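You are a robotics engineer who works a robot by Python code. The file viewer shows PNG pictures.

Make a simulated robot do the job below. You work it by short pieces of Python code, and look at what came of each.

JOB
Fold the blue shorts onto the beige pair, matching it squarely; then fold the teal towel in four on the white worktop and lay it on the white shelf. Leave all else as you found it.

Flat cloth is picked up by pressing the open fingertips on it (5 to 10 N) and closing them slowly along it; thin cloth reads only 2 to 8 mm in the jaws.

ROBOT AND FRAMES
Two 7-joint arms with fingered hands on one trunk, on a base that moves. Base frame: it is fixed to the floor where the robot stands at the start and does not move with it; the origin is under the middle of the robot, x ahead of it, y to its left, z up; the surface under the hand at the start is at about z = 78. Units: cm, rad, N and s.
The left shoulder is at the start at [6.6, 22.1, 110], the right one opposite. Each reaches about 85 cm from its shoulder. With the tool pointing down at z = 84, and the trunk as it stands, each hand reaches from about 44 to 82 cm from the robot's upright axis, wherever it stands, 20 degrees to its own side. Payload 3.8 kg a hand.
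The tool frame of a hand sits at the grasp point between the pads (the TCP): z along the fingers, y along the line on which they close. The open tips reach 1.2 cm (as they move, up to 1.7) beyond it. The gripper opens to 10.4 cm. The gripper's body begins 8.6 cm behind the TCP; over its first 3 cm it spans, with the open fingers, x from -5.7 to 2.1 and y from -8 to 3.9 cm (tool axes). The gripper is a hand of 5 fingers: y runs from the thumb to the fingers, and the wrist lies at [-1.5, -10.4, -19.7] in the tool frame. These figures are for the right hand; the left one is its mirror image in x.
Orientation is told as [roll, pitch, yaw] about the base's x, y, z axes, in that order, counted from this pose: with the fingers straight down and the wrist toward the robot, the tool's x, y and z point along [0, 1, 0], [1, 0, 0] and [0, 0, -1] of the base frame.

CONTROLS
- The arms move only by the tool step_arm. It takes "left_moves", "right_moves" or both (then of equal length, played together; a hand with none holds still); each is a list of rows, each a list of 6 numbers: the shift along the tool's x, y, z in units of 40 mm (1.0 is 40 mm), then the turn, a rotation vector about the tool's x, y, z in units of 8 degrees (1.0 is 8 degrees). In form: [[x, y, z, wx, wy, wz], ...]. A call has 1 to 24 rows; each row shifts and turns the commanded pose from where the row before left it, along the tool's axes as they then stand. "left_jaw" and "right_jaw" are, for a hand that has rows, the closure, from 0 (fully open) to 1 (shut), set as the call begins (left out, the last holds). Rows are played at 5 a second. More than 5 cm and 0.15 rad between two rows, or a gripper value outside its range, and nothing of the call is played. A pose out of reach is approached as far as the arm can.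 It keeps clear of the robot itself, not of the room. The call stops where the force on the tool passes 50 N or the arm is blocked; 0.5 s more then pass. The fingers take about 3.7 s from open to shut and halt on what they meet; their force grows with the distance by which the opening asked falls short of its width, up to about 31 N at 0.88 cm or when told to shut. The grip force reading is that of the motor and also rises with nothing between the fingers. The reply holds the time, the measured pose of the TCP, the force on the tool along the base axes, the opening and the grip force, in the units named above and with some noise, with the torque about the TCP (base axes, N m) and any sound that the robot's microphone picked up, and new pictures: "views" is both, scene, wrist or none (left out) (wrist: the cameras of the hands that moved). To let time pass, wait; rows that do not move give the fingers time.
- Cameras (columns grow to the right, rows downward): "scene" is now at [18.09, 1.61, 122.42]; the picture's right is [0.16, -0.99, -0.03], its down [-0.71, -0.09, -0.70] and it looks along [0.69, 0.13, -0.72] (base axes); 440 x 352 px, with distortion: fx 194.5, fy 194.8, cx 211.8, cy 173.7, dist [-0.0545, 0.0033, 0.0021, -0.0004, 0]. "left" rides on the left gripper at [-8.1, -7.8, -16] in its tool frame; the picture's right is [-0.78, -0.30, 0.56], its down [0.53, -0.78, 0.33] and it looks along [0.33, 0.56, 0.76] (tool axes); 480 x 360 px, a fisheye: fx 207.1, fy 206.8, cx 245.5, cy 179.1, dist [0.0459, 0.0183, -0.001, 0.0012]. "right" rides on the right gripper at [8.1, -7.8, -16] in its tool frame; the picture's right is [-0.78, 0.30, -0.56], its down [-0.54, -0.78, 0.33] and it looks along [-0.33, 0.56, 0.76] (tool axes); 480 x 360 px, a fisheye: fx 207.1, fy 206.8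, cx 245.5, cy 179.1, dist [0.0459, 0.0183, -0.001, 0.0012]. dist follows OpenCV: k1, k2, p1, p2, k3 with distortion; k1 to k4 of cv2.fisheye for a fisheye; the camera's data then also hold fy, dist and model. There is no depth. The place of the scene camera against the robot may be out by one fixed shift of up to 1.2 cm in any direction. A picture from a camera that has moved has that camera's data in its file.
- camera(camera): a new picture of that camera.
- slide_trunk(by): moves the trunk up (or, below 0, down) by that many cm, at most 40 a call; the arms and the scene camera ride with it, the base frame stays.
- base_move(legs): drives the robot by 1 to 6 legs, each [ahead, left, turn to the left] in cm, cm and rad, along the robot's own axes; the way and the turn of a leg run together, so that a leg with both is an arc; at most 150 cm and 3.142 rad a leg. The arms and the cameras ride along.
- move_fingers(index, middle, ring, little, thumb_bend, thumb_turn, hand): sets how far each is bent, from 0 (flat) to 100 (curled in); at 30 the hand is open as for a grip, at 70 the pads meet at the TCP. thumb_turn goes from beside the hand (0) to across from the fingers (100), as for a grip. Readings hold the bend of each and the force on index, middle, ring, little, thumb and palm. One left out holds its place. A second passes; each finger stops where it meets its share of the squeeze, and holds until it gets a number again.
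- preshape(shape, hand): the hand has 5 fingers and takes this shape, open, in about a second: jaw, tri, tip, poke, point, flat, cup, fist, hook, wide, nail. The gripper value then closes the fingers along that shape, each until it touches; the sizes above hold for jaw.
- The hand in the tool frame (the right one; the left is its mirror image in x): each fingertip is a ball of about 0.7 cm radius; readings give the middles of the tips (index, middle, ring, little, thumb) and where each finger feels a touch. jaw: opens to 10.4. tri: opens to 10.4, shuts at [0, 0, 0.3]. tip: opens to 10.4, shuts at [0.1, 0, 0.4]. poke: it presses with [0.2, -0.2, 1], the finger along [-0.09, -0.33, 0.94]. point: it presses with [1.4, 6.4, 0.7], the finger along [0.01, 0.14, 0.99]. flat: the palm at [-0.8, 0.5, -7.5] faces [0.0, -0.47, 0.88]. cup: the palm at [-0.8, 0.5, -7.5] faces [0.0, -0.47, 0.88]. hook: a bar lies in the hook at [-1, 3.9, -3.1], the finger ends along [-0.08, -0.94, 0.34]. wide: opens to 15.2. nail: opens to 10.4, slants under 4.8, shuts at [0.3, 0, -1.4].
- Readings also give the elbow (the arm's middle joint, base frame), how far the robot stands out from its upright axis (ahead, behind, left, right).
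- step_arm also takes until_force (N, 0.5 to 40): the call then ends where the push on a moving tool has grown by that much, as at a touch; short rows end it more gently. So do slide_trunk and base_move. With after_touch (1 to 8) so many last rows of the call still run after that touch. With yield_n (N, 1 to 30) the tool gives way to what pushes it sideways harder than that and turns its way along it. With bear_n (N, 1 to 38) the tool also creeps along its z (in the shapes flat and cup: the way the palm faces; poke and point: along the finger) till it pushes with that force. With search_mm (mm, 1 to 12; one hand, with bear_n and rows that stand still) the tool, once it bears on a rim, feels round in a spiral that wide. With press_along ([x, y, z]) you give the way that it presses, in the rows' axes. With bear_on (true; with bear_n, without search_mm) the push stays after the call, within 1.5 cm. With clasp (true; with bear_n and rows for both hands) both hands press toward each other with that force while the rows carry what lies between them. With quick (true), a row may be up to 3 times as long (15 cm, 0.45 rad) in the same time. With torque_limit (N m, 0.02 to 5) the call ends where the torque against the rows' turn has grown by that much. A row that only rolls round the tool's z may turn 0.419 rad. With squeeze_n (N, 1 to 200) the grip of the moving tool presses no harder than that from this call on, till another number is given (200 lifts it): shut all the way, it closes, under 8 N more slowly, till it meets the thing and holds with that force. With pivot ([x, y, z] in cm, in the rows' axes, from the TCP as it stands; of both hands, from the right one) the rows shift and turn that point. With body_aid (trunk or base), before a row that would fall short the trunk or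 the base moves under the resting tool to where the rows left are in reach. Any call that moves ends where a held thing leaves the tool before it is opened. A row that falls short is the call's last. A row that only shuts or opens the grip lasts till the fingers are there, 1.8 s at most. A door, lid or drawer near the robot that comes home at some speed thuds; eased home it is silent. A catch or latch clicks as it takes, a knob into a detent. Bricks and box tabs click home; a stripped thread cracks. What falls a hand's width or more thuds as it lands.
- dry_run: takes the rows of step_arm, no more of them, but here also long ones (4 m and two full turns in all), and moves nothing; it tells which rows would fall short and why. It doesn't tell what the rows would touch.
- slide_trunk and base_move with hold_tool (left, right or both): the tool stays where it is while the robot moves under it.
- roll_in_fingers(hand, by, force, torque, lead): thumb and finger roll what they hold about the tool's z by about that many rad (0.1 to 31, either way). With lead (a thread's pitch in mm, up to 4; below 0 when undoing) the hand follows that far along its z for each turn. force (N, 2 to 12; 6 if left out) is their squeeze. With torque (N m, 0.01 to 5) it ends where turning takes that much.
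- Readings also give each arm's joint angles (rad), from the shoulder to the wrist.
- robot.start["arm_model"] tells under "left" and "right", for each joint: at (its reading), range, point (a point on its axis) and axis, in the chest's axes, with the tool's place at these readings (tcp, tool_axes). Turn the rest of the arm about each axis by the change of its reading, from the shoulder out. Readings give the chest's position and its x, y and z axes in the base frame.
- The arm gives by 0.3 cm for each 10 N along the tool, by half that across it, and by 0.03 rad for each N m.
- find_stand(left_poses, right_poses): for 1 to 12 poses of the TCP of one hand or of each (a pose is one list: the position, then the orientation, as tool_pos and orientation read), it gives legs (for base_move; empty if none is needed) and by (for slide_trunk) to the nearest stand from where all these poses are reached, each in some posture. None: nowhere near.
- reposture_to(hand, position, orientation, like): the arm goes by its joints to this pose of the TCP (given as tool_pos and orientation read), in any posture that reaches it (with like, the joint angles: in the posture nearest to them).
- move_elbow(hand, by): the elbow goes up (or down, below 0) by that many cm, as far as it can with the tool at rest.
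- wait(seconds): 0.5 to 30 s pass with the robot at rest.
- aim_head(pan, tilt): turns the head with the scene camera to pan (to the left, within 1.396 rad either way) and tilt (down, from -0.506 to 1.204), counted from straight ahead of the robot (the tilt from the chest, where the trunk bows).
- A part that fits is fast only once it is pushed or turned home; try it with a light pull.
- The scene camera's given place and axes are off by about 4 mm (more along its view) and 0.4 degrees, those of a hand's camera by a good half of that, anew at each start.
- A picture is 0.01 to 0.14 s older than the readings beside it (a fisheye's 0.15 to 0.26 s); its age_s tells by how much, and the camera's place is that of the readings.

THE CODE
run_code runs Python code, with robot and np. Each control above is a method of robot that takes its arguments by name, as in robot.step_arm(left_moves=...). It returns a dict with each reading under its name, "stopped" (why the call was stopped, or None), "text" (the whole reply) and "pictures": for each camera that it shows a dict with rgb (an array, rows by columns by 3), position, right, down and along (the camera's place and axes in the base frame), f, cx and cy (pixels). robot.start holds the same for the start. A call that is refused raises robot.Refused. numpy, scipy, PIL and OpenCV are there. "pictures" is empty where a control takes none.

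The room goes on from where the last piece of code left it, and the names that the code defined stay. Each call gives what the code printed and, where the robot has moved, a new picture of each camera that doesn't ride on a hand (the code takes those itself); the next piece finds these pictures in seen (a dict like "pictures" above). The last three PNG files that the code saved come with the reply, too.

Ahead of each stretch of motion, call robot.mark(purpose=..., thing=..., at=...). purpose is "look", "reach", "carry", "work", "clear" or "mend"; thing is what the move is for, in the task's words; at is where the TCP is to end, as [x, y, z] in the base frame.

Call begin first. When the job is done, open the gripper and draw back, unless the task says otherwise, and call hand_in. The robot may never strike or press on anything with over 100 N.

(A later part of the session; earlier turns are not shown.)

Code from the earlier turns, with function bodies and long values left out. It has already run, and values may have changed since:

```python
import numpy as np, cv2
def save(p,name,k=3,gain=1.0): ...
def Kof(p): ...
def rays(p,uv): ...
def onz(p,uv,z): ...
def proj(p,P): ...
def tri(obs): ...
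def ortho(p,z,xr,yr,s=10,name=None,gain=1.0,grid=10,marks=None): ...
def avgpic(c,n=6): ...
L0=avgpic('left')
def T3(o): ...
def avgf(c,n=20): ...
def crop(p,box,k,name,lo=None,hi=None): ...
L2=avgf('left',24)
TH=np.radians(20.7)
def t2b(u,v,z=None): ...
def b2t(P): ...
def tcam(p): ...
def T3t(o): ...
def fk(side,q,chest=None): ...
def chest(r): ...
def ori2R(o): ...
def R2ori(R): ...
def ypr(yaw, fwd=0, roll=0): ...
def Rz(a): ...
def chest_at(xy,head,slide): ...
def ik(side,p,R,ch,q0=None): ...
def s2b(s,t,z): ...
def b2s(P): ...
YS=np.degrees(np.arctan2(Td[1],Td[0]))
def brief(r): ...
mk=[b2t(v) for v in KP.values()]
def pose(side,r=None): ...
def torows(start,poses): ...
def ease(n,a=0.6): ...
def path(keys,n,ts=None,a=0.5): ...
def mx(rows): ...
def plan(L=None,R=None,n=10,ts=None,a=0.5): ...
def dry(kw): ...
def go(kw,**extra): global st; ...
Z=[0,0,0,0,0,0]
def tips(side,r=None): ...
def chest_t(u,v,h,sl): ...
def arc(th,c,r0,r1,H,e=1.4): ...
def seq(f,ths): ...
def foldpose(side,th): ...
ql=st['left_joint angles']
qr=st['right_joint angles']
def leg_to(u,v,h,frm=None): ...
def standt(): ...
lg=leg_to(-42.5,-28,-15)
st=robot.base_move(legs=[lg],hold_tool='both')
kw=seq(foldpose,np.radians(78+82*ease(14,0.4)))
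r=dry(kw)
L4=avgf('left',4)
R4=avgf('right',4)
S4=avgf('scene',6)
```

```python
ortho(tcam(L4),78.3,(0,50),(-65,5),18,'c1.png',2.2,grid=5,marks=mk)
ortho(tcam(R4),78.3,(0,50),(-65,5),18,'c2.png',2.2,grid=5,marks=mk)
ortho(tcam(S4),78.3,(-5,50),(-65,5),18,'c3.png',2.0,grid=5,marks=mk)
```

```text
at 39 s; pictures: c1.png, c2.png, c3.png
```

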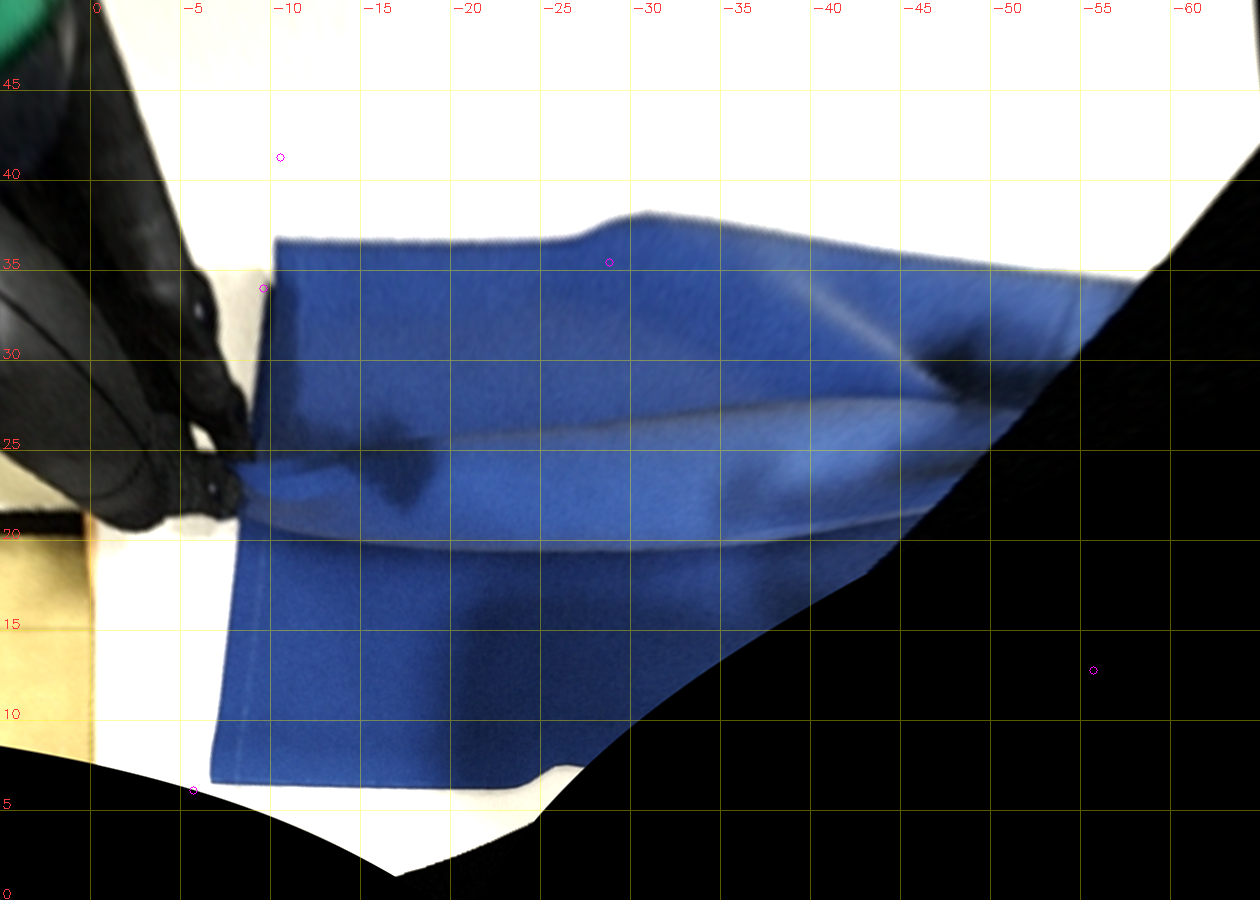

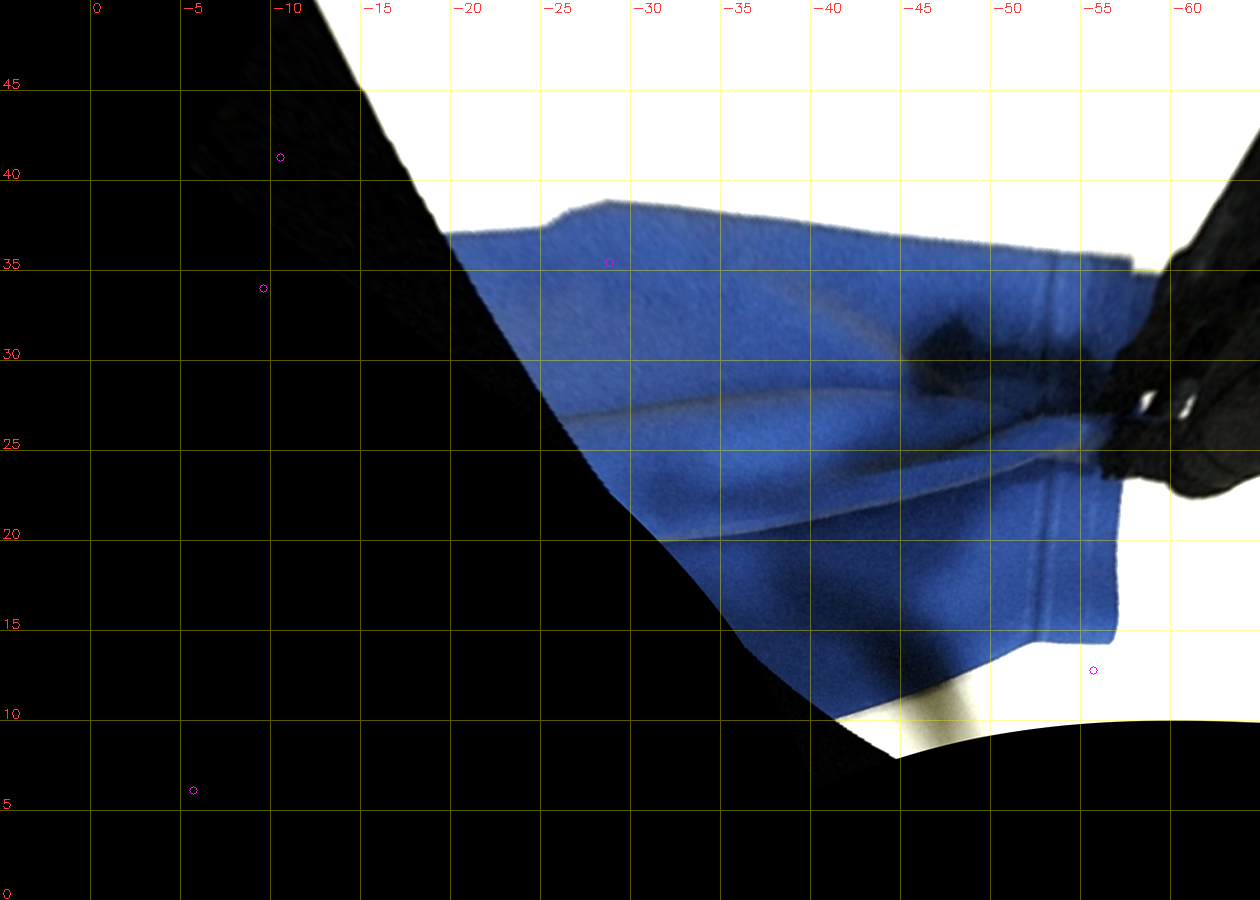

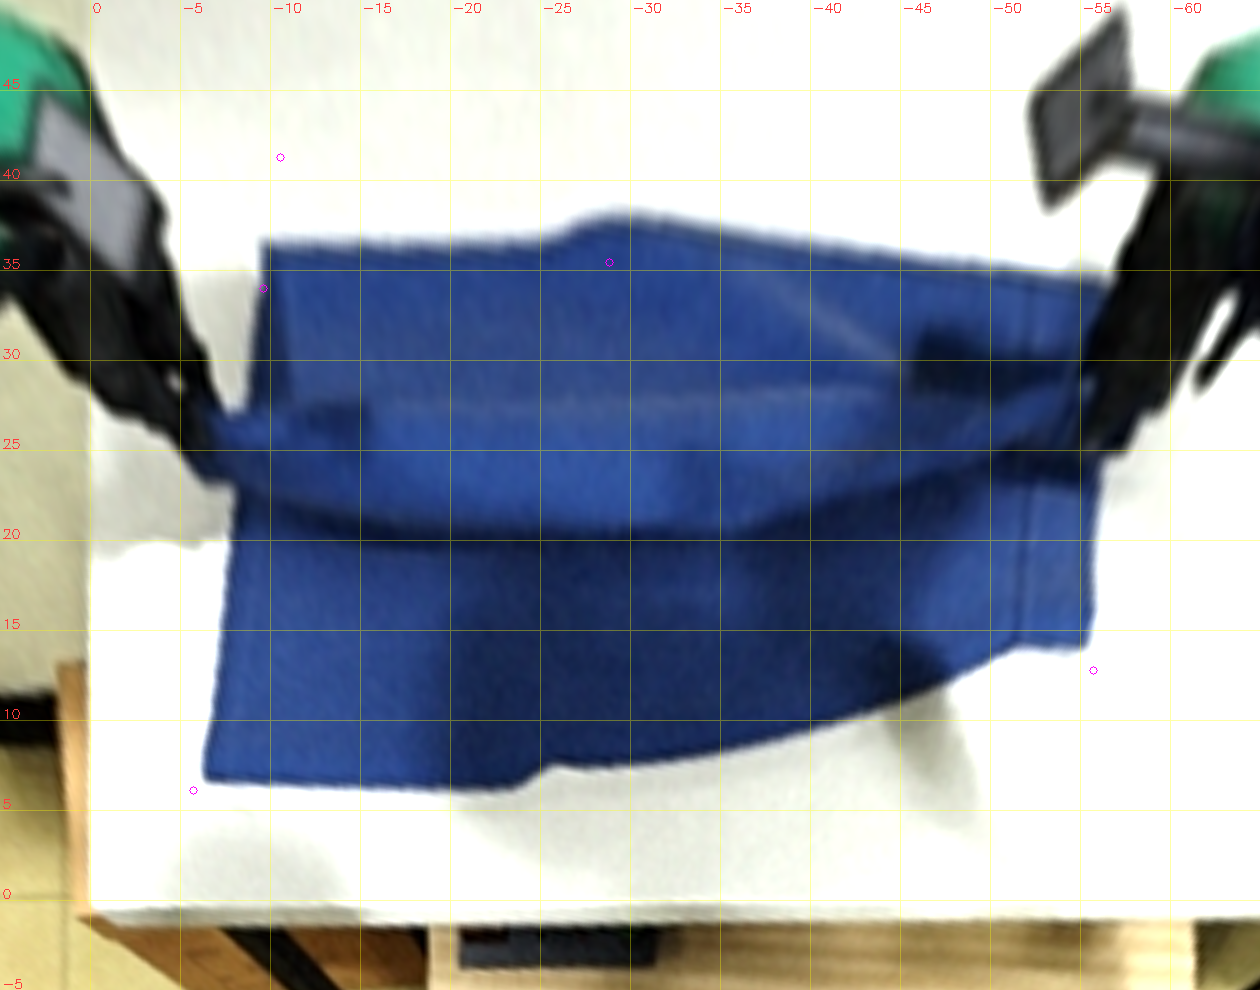

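```python
robot.mark(purpose='work',thing='blue shorts',at=list(t2b(14.0,-10.0,79.8)))
kw=plan(L=[(t2b(15.6,-10.3,82.6),ypr(YS,5)),(t2b(14.0,-10.0,79.9),ypr(YS,0))],R=[(t2b(21.0,-54.2,81.6),ypr(YS,5)),(t2b(19.9,-54.0,80.1),ypr(YS,0))],n=7,ts=[0,0.55,1])
go(kw)
L4=avgf('left',4);R4=avgf('right',4)
ortho(tcam(L4),78.3,(0,45),(-50,5),14,'c1.png',2.0,grid=5,marks=mk)
ortho(tcam(R4),78.3,(0,45),(-70,-15),14,'c2.png',2.0,grid=5,marks=mk)
```

```text
t 41.0 stopped: None | base [-8.64, -17.48, 0.09] trunk [-17.3, 28.3] chest [-5.95, -17.09, 109.76]
  left [36.81, 19.19, 79.98] uv [ 13.98 -10.  ] ori [ 0.3 -0.1 14.1] F [1.4, -0.4, 1.3] w 0.0 g 30.8 ff [0.0, 0.1, 0.0, 0.1, 0.1, 0.0]
     q [0.297, 1.264, -0.269, 2.175, 0.723, -1.173, 0.899] elbow [-3.01, 33.1, 99.69]
  right [57.96, -19.78, 80.27] uv [ 19.99 -53.93] ori [ 0.  -0.2 14.3] F [1.1, 1.1, 2.1] w 0.0 g 31.2 ff [0.0, 0.1, 0.1, 0.0, 0.0, 0.0]
     q [1.169, 0.414, -0.925, 1.405, 0.592, -1.244, 0.599] elbow [24.4, -46.09, 94.5]
at 41 s; pictures: scene, c1.png, c2.png
```

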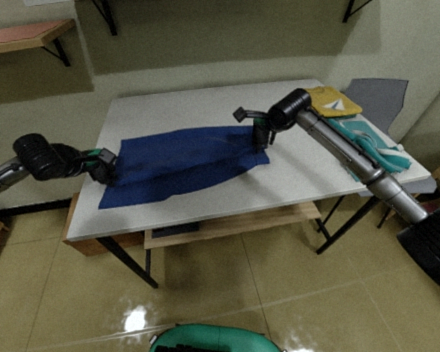

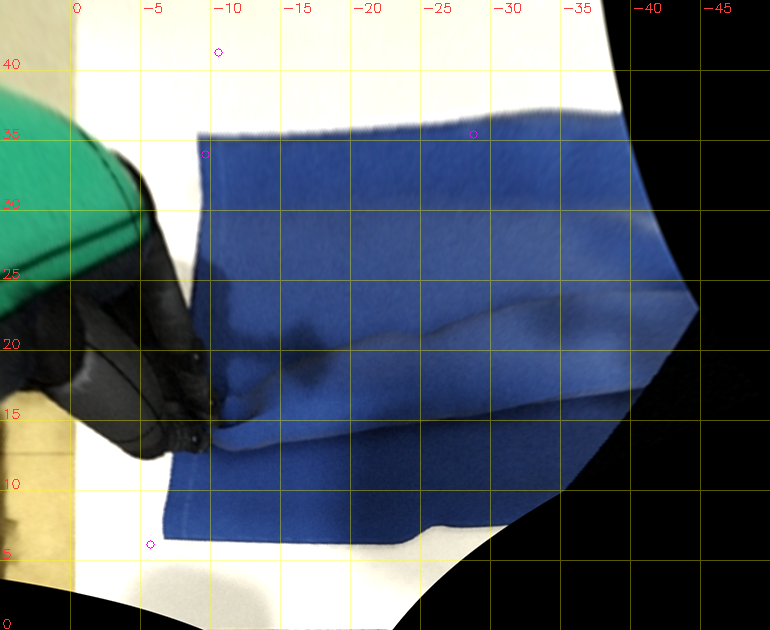

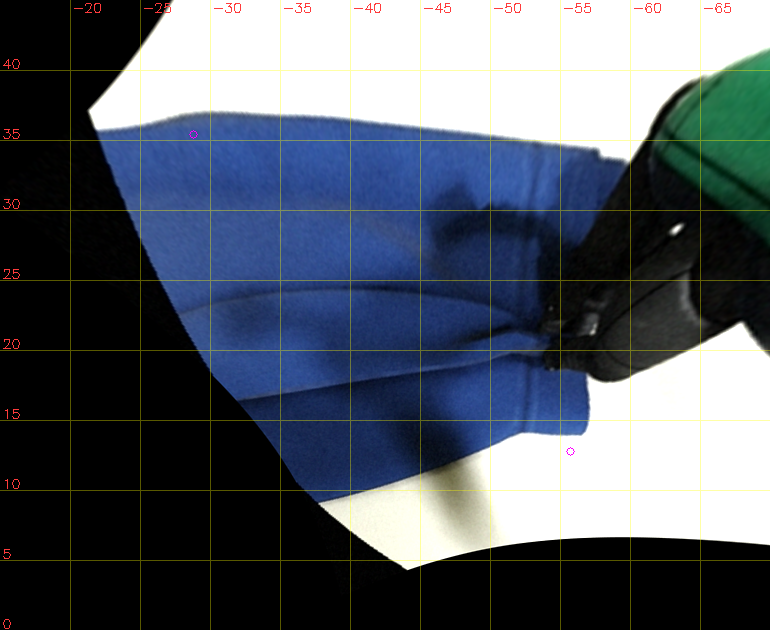

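```python
robot.mark(purpose='work',thing='blue shorts',at=list(t2b(4.5,-9.0,80.0)))
def yr(d,z=0,x=0): return [x/4,d/4,z/4,0,0,0]
rows=[Z,yr(-0.2,-0.1),yr(-0.3),yr(-0.4),yr(-0.5),yr(-0.6)]
go({'left_moves':rows+[yr(-1.3)]*6,'right_moves':rows+[yr(-1.1)]*6},left_jaw=0.68,right_jaw=0.68)
L4=avgf('left',4);R4=avgf('right',4);S4=avgf('scene',6)
ortho(tcam(L4),78.3,(-3,42),(-50,5),18,'c1.png',2.0,grid=5,marks=mk)
ortho(tcam(R4),78.3,(-3,42),(-70,-15),18,'c2.png',2.0,grid=5,marks=mk)
crop(S4,(70,90,300,240),6,'c3.png',0,130)
```

```text
t 45.3 stopped: None | base [-8.64, -17.48, 0.09] trunk [-17.3, 28.3] chest [-5.92, -17.07, 109.72]
  left [27.35, 16.88, 79.94] uv [ 4.31 -8.81] ori [ 0.4 -0.3 14.2] F [-0.1, -0.2, 0.1] w 3.6 g 0.0 ff [0.0, 0.0, 0.0, 0.0, 0.0, 0.0]
     q [0.234, 1.927, -0.511, 2.513, 0.588, -0.826, 1.56] elbow [-4.31, 33.31, 117.8]
  right [49.57, -21.94, 80.19] uv [ 11.38 -52.98] ori [ 0.  -0.1 14.3] F [0.3, 0.1, 0.3] w 3.19 g 0.0 ff [0.1, 0.0, 0.0, 0.1, 0.1, 0.1]
     q [1.021, 0.621, -0.918, 1.824, 0.571, -1.356, 0.756] elbow [20.8, -52.02, 92.89]
at 45 s; pictures: scene, c1.png, c2.png, c3.png
```

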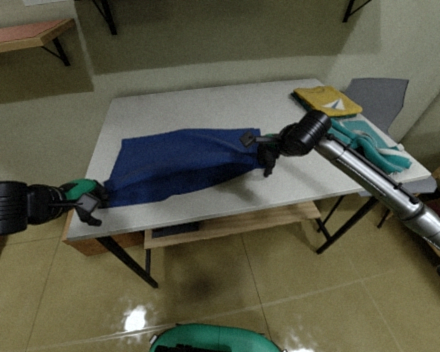

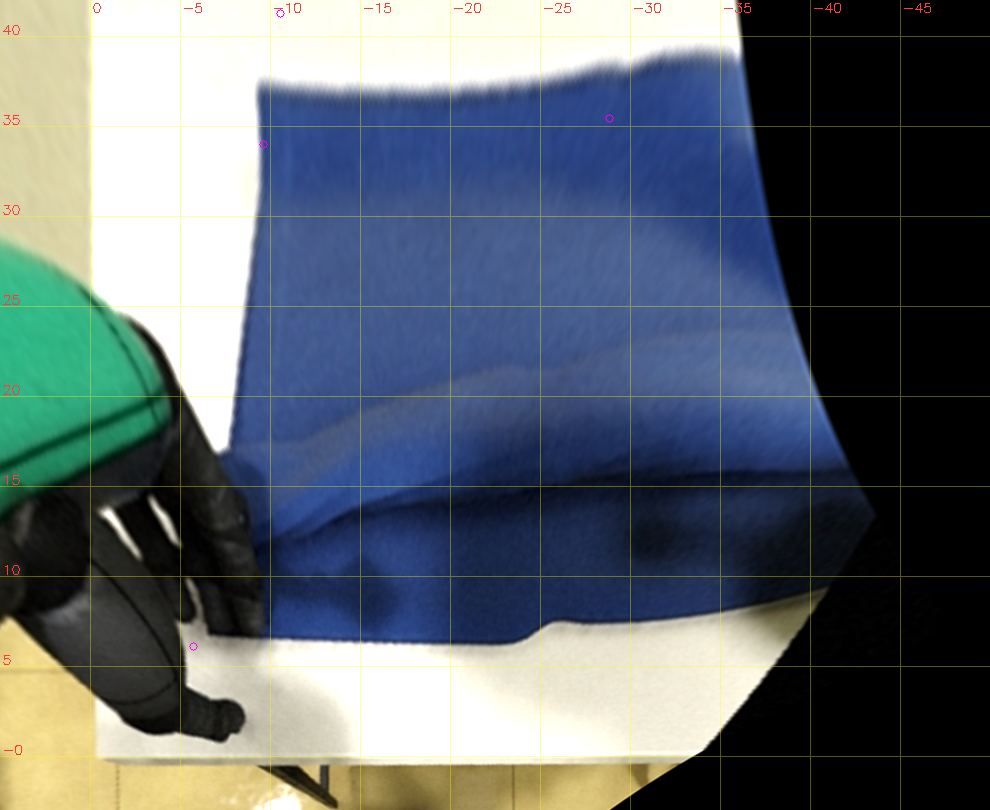

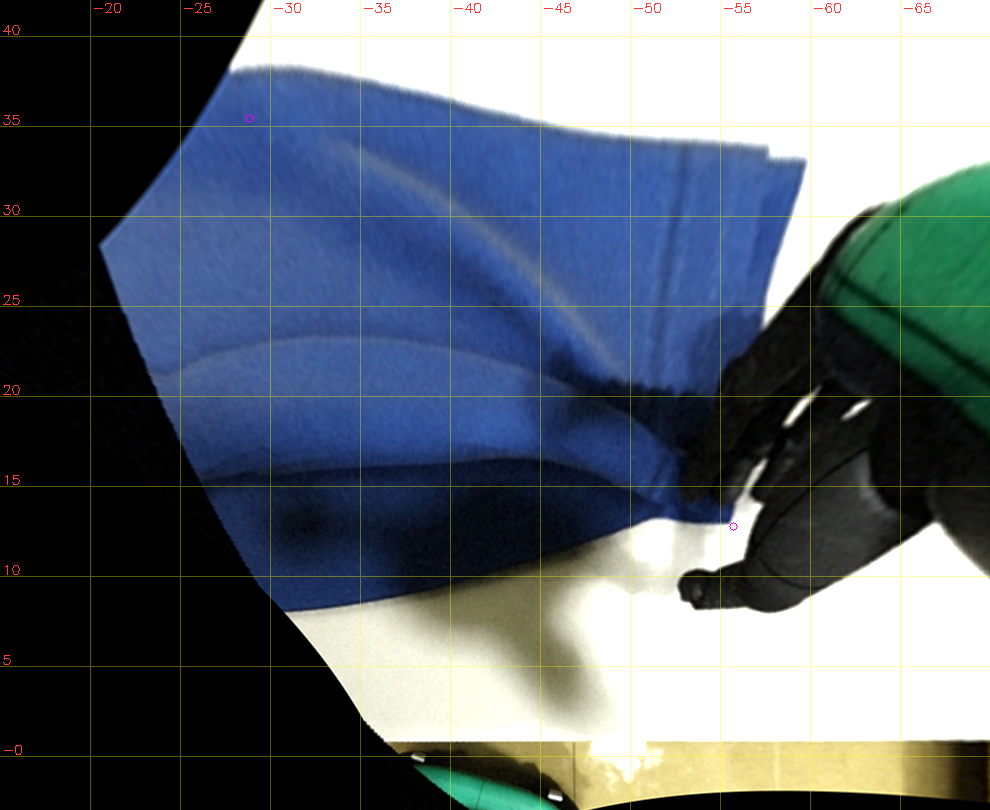

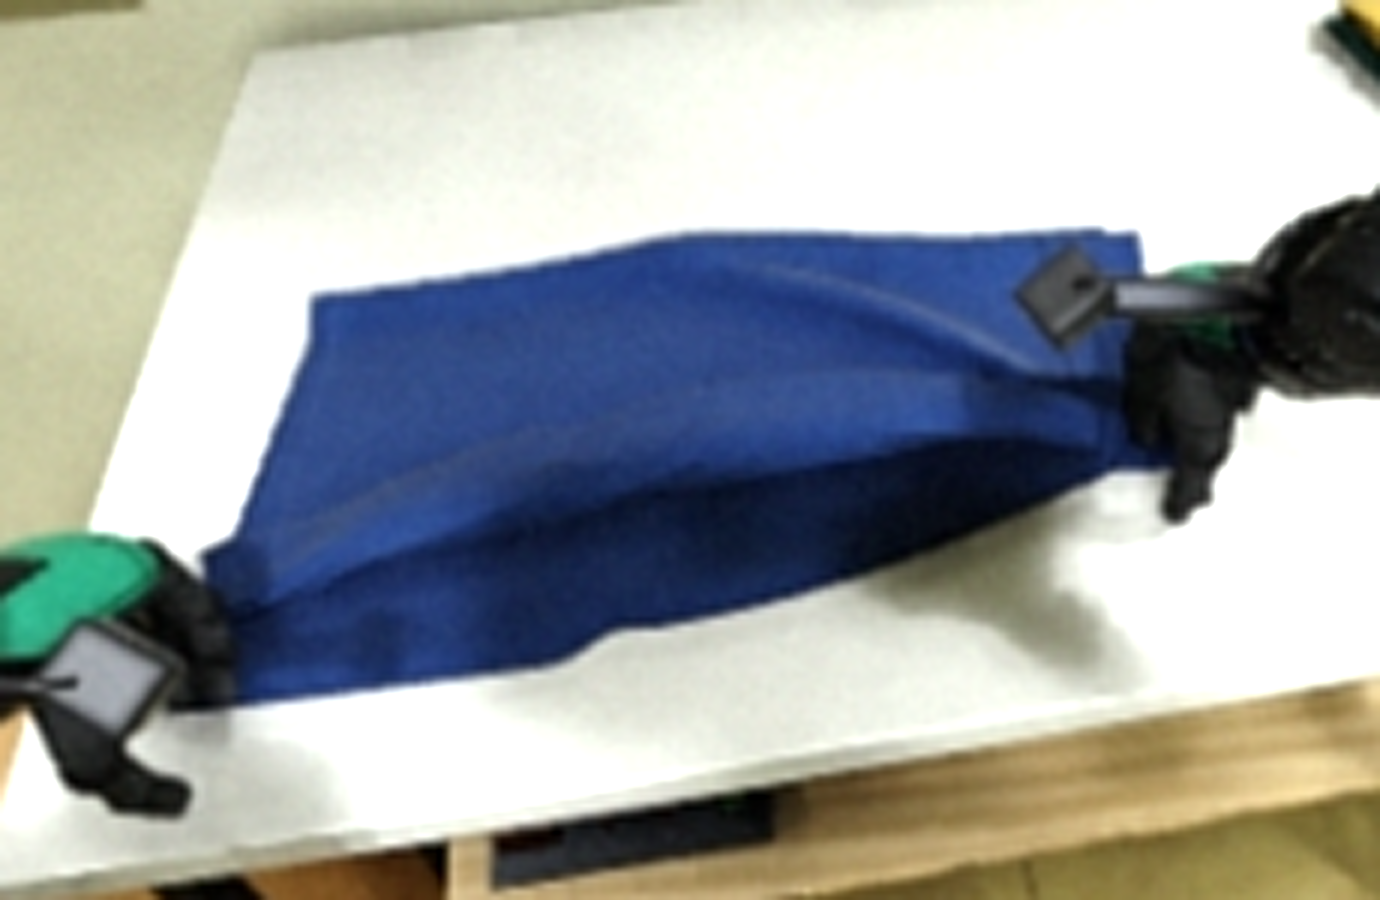

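```python
RB=ypr(YS,-15)
def tcp_for(tip_uvz,R,off): return t2b(*tip_uvz)-R@np.array(off)
oL=[0.3,5.88,0.35];oR=[-0.3,5.9,0.35]
kw=plan(L=[(t2b(7,-11,85),ypr(YS,-5)),(tcp_for((23,-17.5,83.5),RB,oL),RB),(tcp_for((24,-17.5,79.5),RB,oL),RB)],
        R=[(t2b(13,-50.5,85),ypr(YS,-5)),(tcp_for((25,-42.5,83.5),RB,oR),RB),(tcp_for((26,-42.5,79.8),RB,oR),RB)],n=14,ts=[0,0.28,0.72,1])
r=dry(kw)
k2={'left_moves':kw['left_moves']+torows((tcp_for((24,-17.5,79.5),RB,oL),RB),[(tcp_for((9,-16,79.4),RB,oL),RB)]),
    'right_moves':kw['right_moves']+torows((tcp_for((26,-42.5,79.8),RB,oR),RB),[(tcp_for((11,-41.5,79.7),RB,oR),RB)])}
r=dry(k2)
```

```text
{'left_moves': (np.float64(3.24), np.float64(0.036)), 'right_moves': (np.float64(3.01), np.float64(0.036))}
every row is in reach
left fingertips at the last pose, as now bent (base frame): [[45.8, 13.9, 80.3], [45.4, 15.6, 80.3], [45.0, 17.2, 80.7], [45.2, 18.8, 81.8], [41.1, 13.3, 81.7]]
right fingertips at the last pose, as now bent (base frame): [[56.0, -7.0, 80.6], [56.5, -8.6, 80.5], [57.0, -10.2, 80.9], [57.9, -11.5, 82.0], [51.7, -8.7, 81.9]]
{'left_moves': (np.float64(15.08), np.float64(0.036)), 'right_moves': (np.float64(15.03), np.float64(0.036))}
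every row is in reach
left fingertips at the last pose, as now bent (base frame): [[31.2, 10.1, 80.3], [30.8, 11.7, 80.3], [30.5, 13.4, 80.6], [30.6, 15.0, 81.7], [26.5, 9.5, 81.6]]
right fingertips at the last pose, as now bent (base frame): [[41.6, -11.3, 80.5], [42.1, -13.0, 80.5], [42.6, -14.6, 80.8], [43.5, -15.9, 82.0], [37.3, -13.1, 81.8]]
at 45 s; pictures: scene
```

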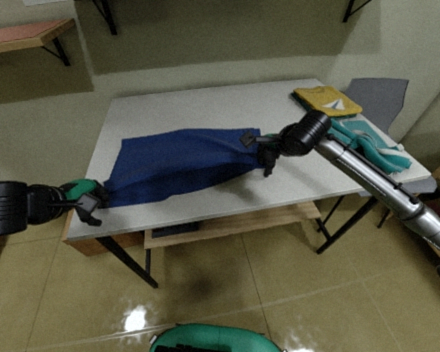

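```python
robot.mark(purpose='mend',thing='blue shorts',at=list(tcp_for((9,-16,79.4),RB,oL)))
go(kw,left_jaw=0.0,right_jaw=0.0)
kw=plan(L=[(tcp_for((15,-16.6,79.4),RB,oL),RB)],R=[(tcp_for((17,-41.9,79.7),RB,oR),RB)],n=7,a=0.3)
go(kw)
def views(ur=(-3,42),vl=(-50,5),vr=(-70,-15),z=78.3,s=18,box=(70,90,300,240),g=2.0):
    global L4,R4,S4
    L4=avgf('left',4);R4=avgf('right',4);S4=avgf('scene',6)
    ortho(tcam(L4),z,ur,vl,s,'c1.png',g,grid=5)
    ortho(tcam(R4),z,ur,vr,s,'c2.png',g,grid=5)
    crop(S4,box,int(1300/(box[2]-box[0])),'c3.png',0,260/g)
views()
```

```text
t 48.5 stopped: None | base [-8.64, -17.48, 0.09] trunk [-17.3, 28.3] chest [-5.88, -17.06, 109.7]
  left [43.48, 13.89, 81.41] uv [ 18.34 -17.31] ori [ 0.  15.1 14.1] F [0.1, 0.6, 0.6] w 9.84 g 0.1 ff [0.1, 0.0, 0.0, 0.0, 0.0, 0.1]
     q [-0.719, 2.34, 0.559, 1.785, 1.552, -0.778, 1.054] elbow [12.69, 26.79, 119.68]
  right [54.05, -8.05, 81.63] uv [ 20.48 -41.57] ori [ 0.  15.1 14.2] F [0.2, 0.2, 0.1] w 9.94 g 0.0 ff [0.1, 0.0, 0.0, 0.0, 0.1, 0.1]
     q [1.361, 0.014, -0.977, 1.004, 0.668, -1.468, 0.616] elbow [27.11, -34.22, 98.5]
t 50.9 stopped: None | base [-8.65, -17.48, 0.09] trunk [-17.3, 28.3] chest [-5.9, -17.07, 109.67]
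  left [34.8, 11.79, 81.18] uv [  9.48 -16.21] ori [-0.1 14.9 14.6] F [-0.2, 0.3, 0.9] w 9.84 g 0.1 ff [0.0, 0.0, 0.0, 0.0, 0.1, 0.0]
     q [-0.525, 2.189, 0.419, 2.154, 1.311, -0.845, 1.314] elbow [7.81, 29.6, 120.3]
  right [45.42, -10.81, 81.55] uv [ 11.43 -41.1 ] ori [ 0.  14.9 14.6] F [0.2, 0.1, -0.1] w 9.94 g 0.1 ff [0.0, 0.0, 0.1, 0.0, 0.0, 0.1]
     q [1.196, 0.244, -1.004, 1.557, 0.667, -1.646, 0.815] elbow [25.3, -41.1, 94.2]
at 51 s; pictures: scene, c1.png, c2.png, c3.png
```

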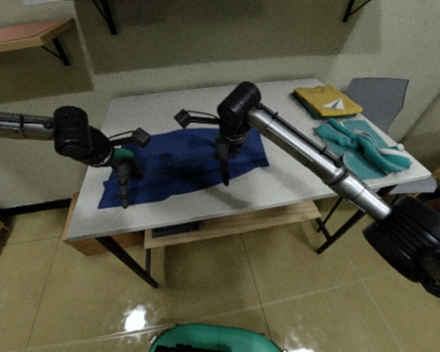

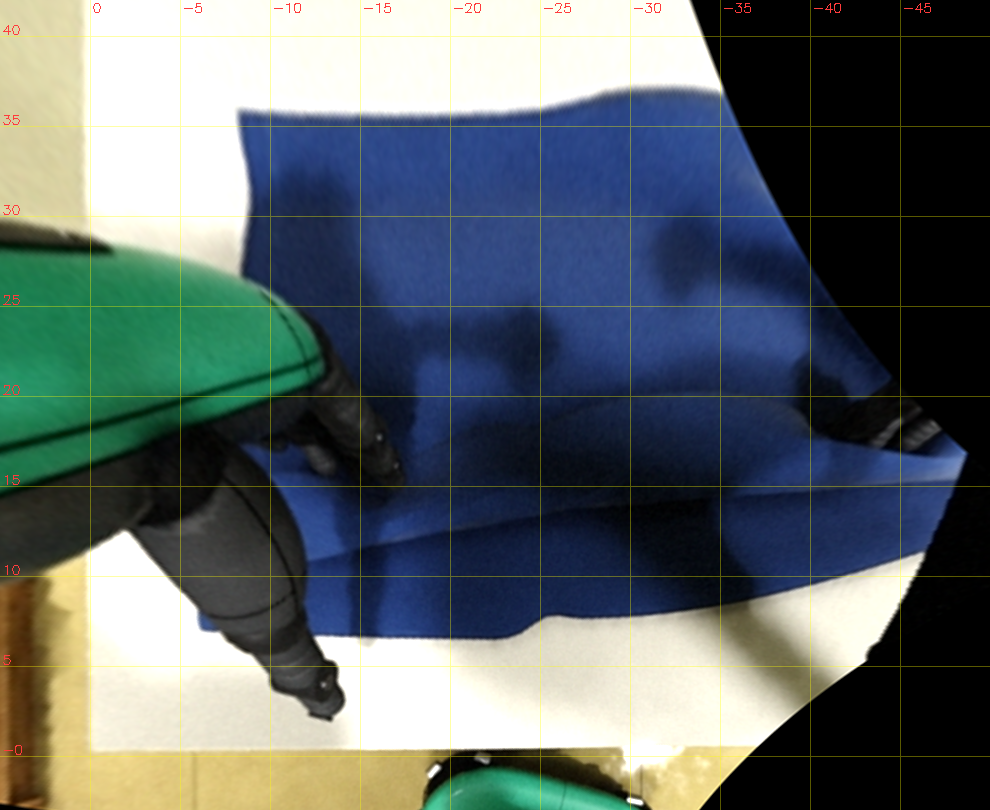

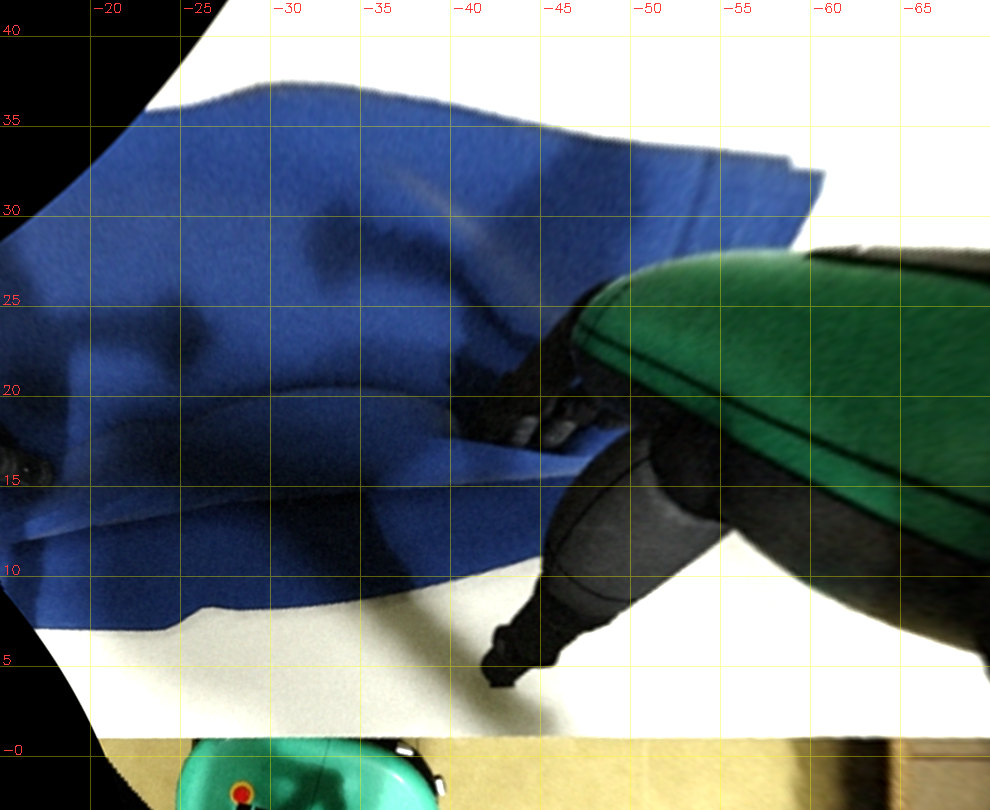

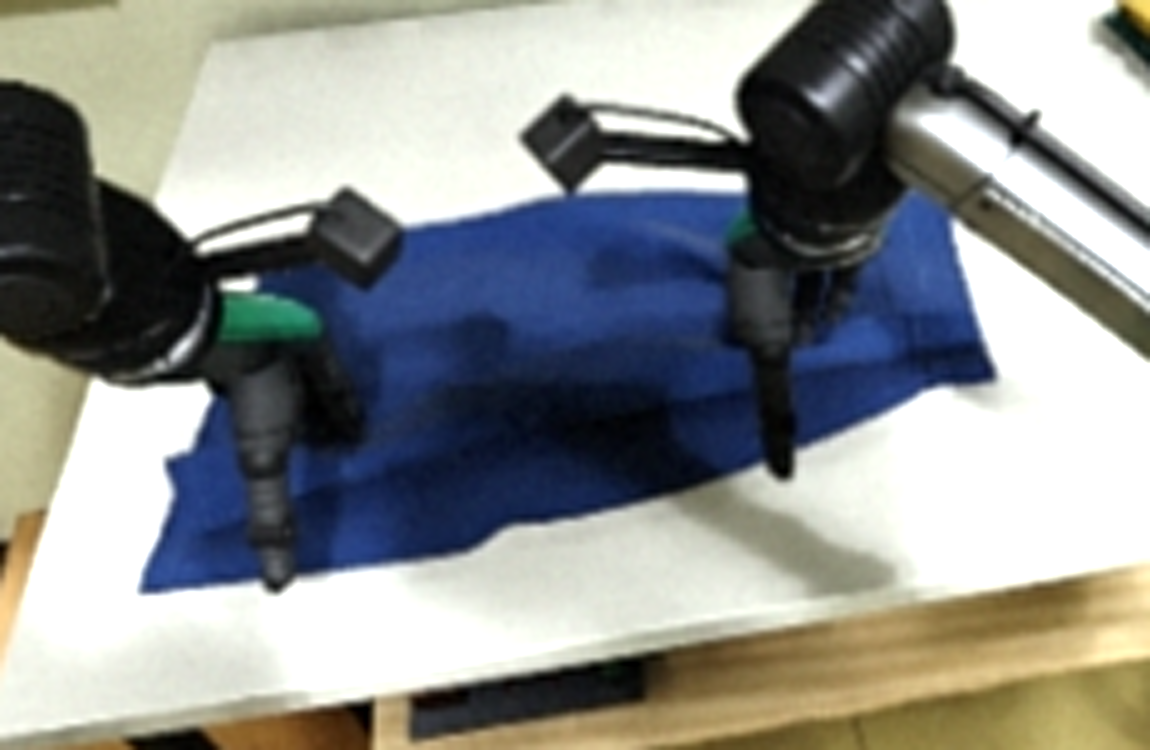

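```python
kw=plan(L=[(tcp_for((6.5,-14.5,79.25),RB,oL),RB)],R=[(tcp_for((9.0,-39.0,79.6),RB,oR),RB)],n=7,a=0.3)
r=dry(kw)
go(kw)
views()
```

```text
{'left_moves': (np.float64(1.47), np.float64(0.001)), 'right_moves': (np.float64(1.42), np.float64(0.001))}
every row is in reach
left fingertips at the last pose, as now bent (base frame): [[31.5, 11.4, 79.3], [31.2, 13.1, 79.2], [30.9, 14.7, 79.6], [30.5, 16.1, 81.5], [20.4, 9.2, 82.5]]
right fingertips at the last pose, as now bent (base frame): [[42.2, -8.8, 79.6], [42.6, -10.4, 79.5], [43.2, -12.0, 79.8], [43.7, -13.4, 81.7], [31.4, -12.1, 82.7]]
t 52.8 stopped: None | base [-8.65, -17.48, 0.09] trunk [-17.3, 28.3] chest [-5.92, -17.07, 109.69]
  left [25.98, 10.63, 81.12] uv [  0.82 -14.18] ori [-0.3 15.2 13.9] F [-0.4, 0.7, 0.3] w 9.82 g 0.0 ff [0.0, 0.0, 0.1, 0.0, 0.0, 0.1]
     q [-0.253, 1.946, 0.171, 2.471, 1.117, -0.998, 1.391] elbow [1.0, 32.91, 117.5]
  right [36.9, -10.72, 81.4] uv [  3.49 -38.01] ori [-0.2 14.9 14.2] F [0.3, 0.0, -0.2] w 9.94 g 0.0 ff [0.0, 0.0, 0.1, 0.0, 0.1, 0.1]
     q [1.096, 0.309, -1.051, 1.876, 0.632, -1.782, 1.005] elbow [23.59, -42.99, 91.9]
at 53 s; pictures: scene, c1.png, c2.png, c3.png
```

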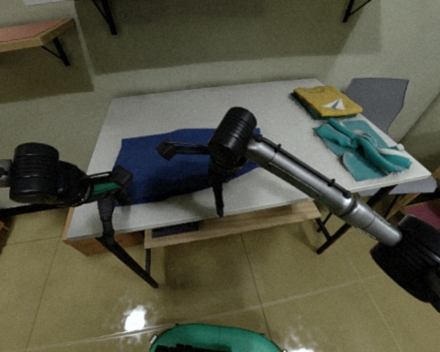

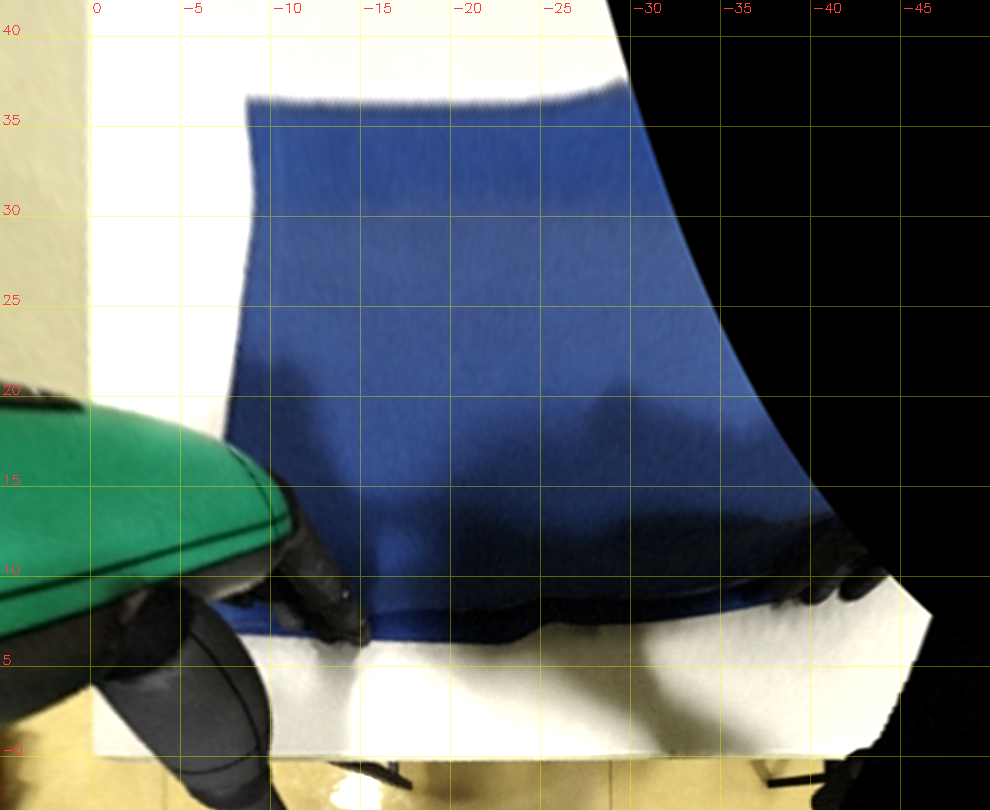

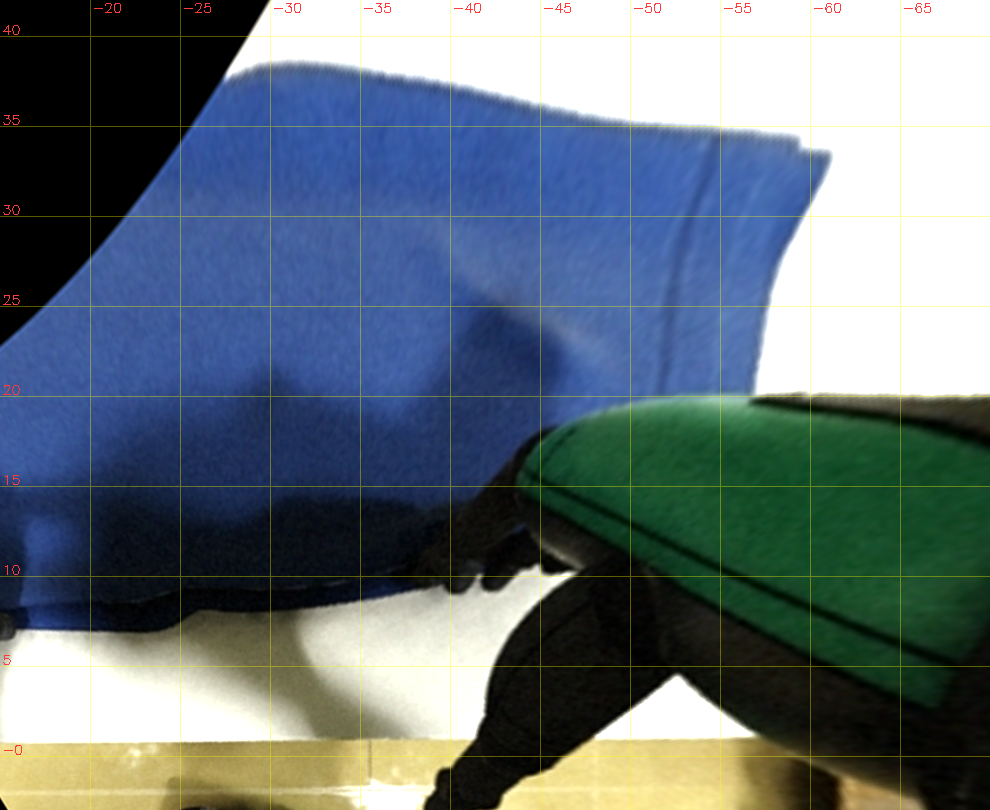

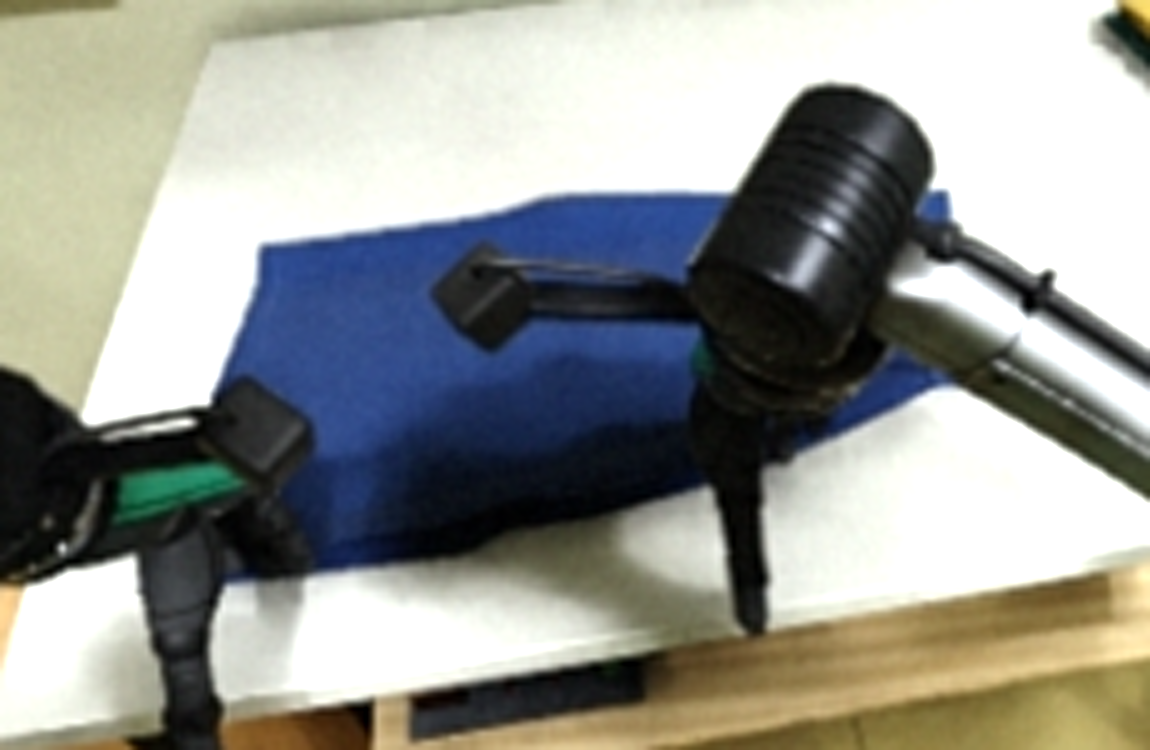

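```python
save(L4,'c1.png',3,2.2);save(R4,'c2.png',3,2.2);save(S4,'c3.png',3,1.7)
print('cabinet L0',b2t(onz(L0,np.array([(590,960),(655,1075)])/3,0)),'L2',b2t(onz(L2,np.array([(655,942),(735,1075)])/3,0)))
print(T3t([(L0,(582,960)),(L2,(652,944))]))
```

```text
cabinet L0 [[ 57.61 105.66   0.  ]
 [ 24.78 106.09   0.  ]] L2 [[ 58.4  106.13   0.  ]
 [ 15.43 108.27   0.  ]]
(array([ 57.54, 103.76,   4.42]), [0.09, 0.09])
at 53 s; pictures: c1.png, c2.png, c3.png
```

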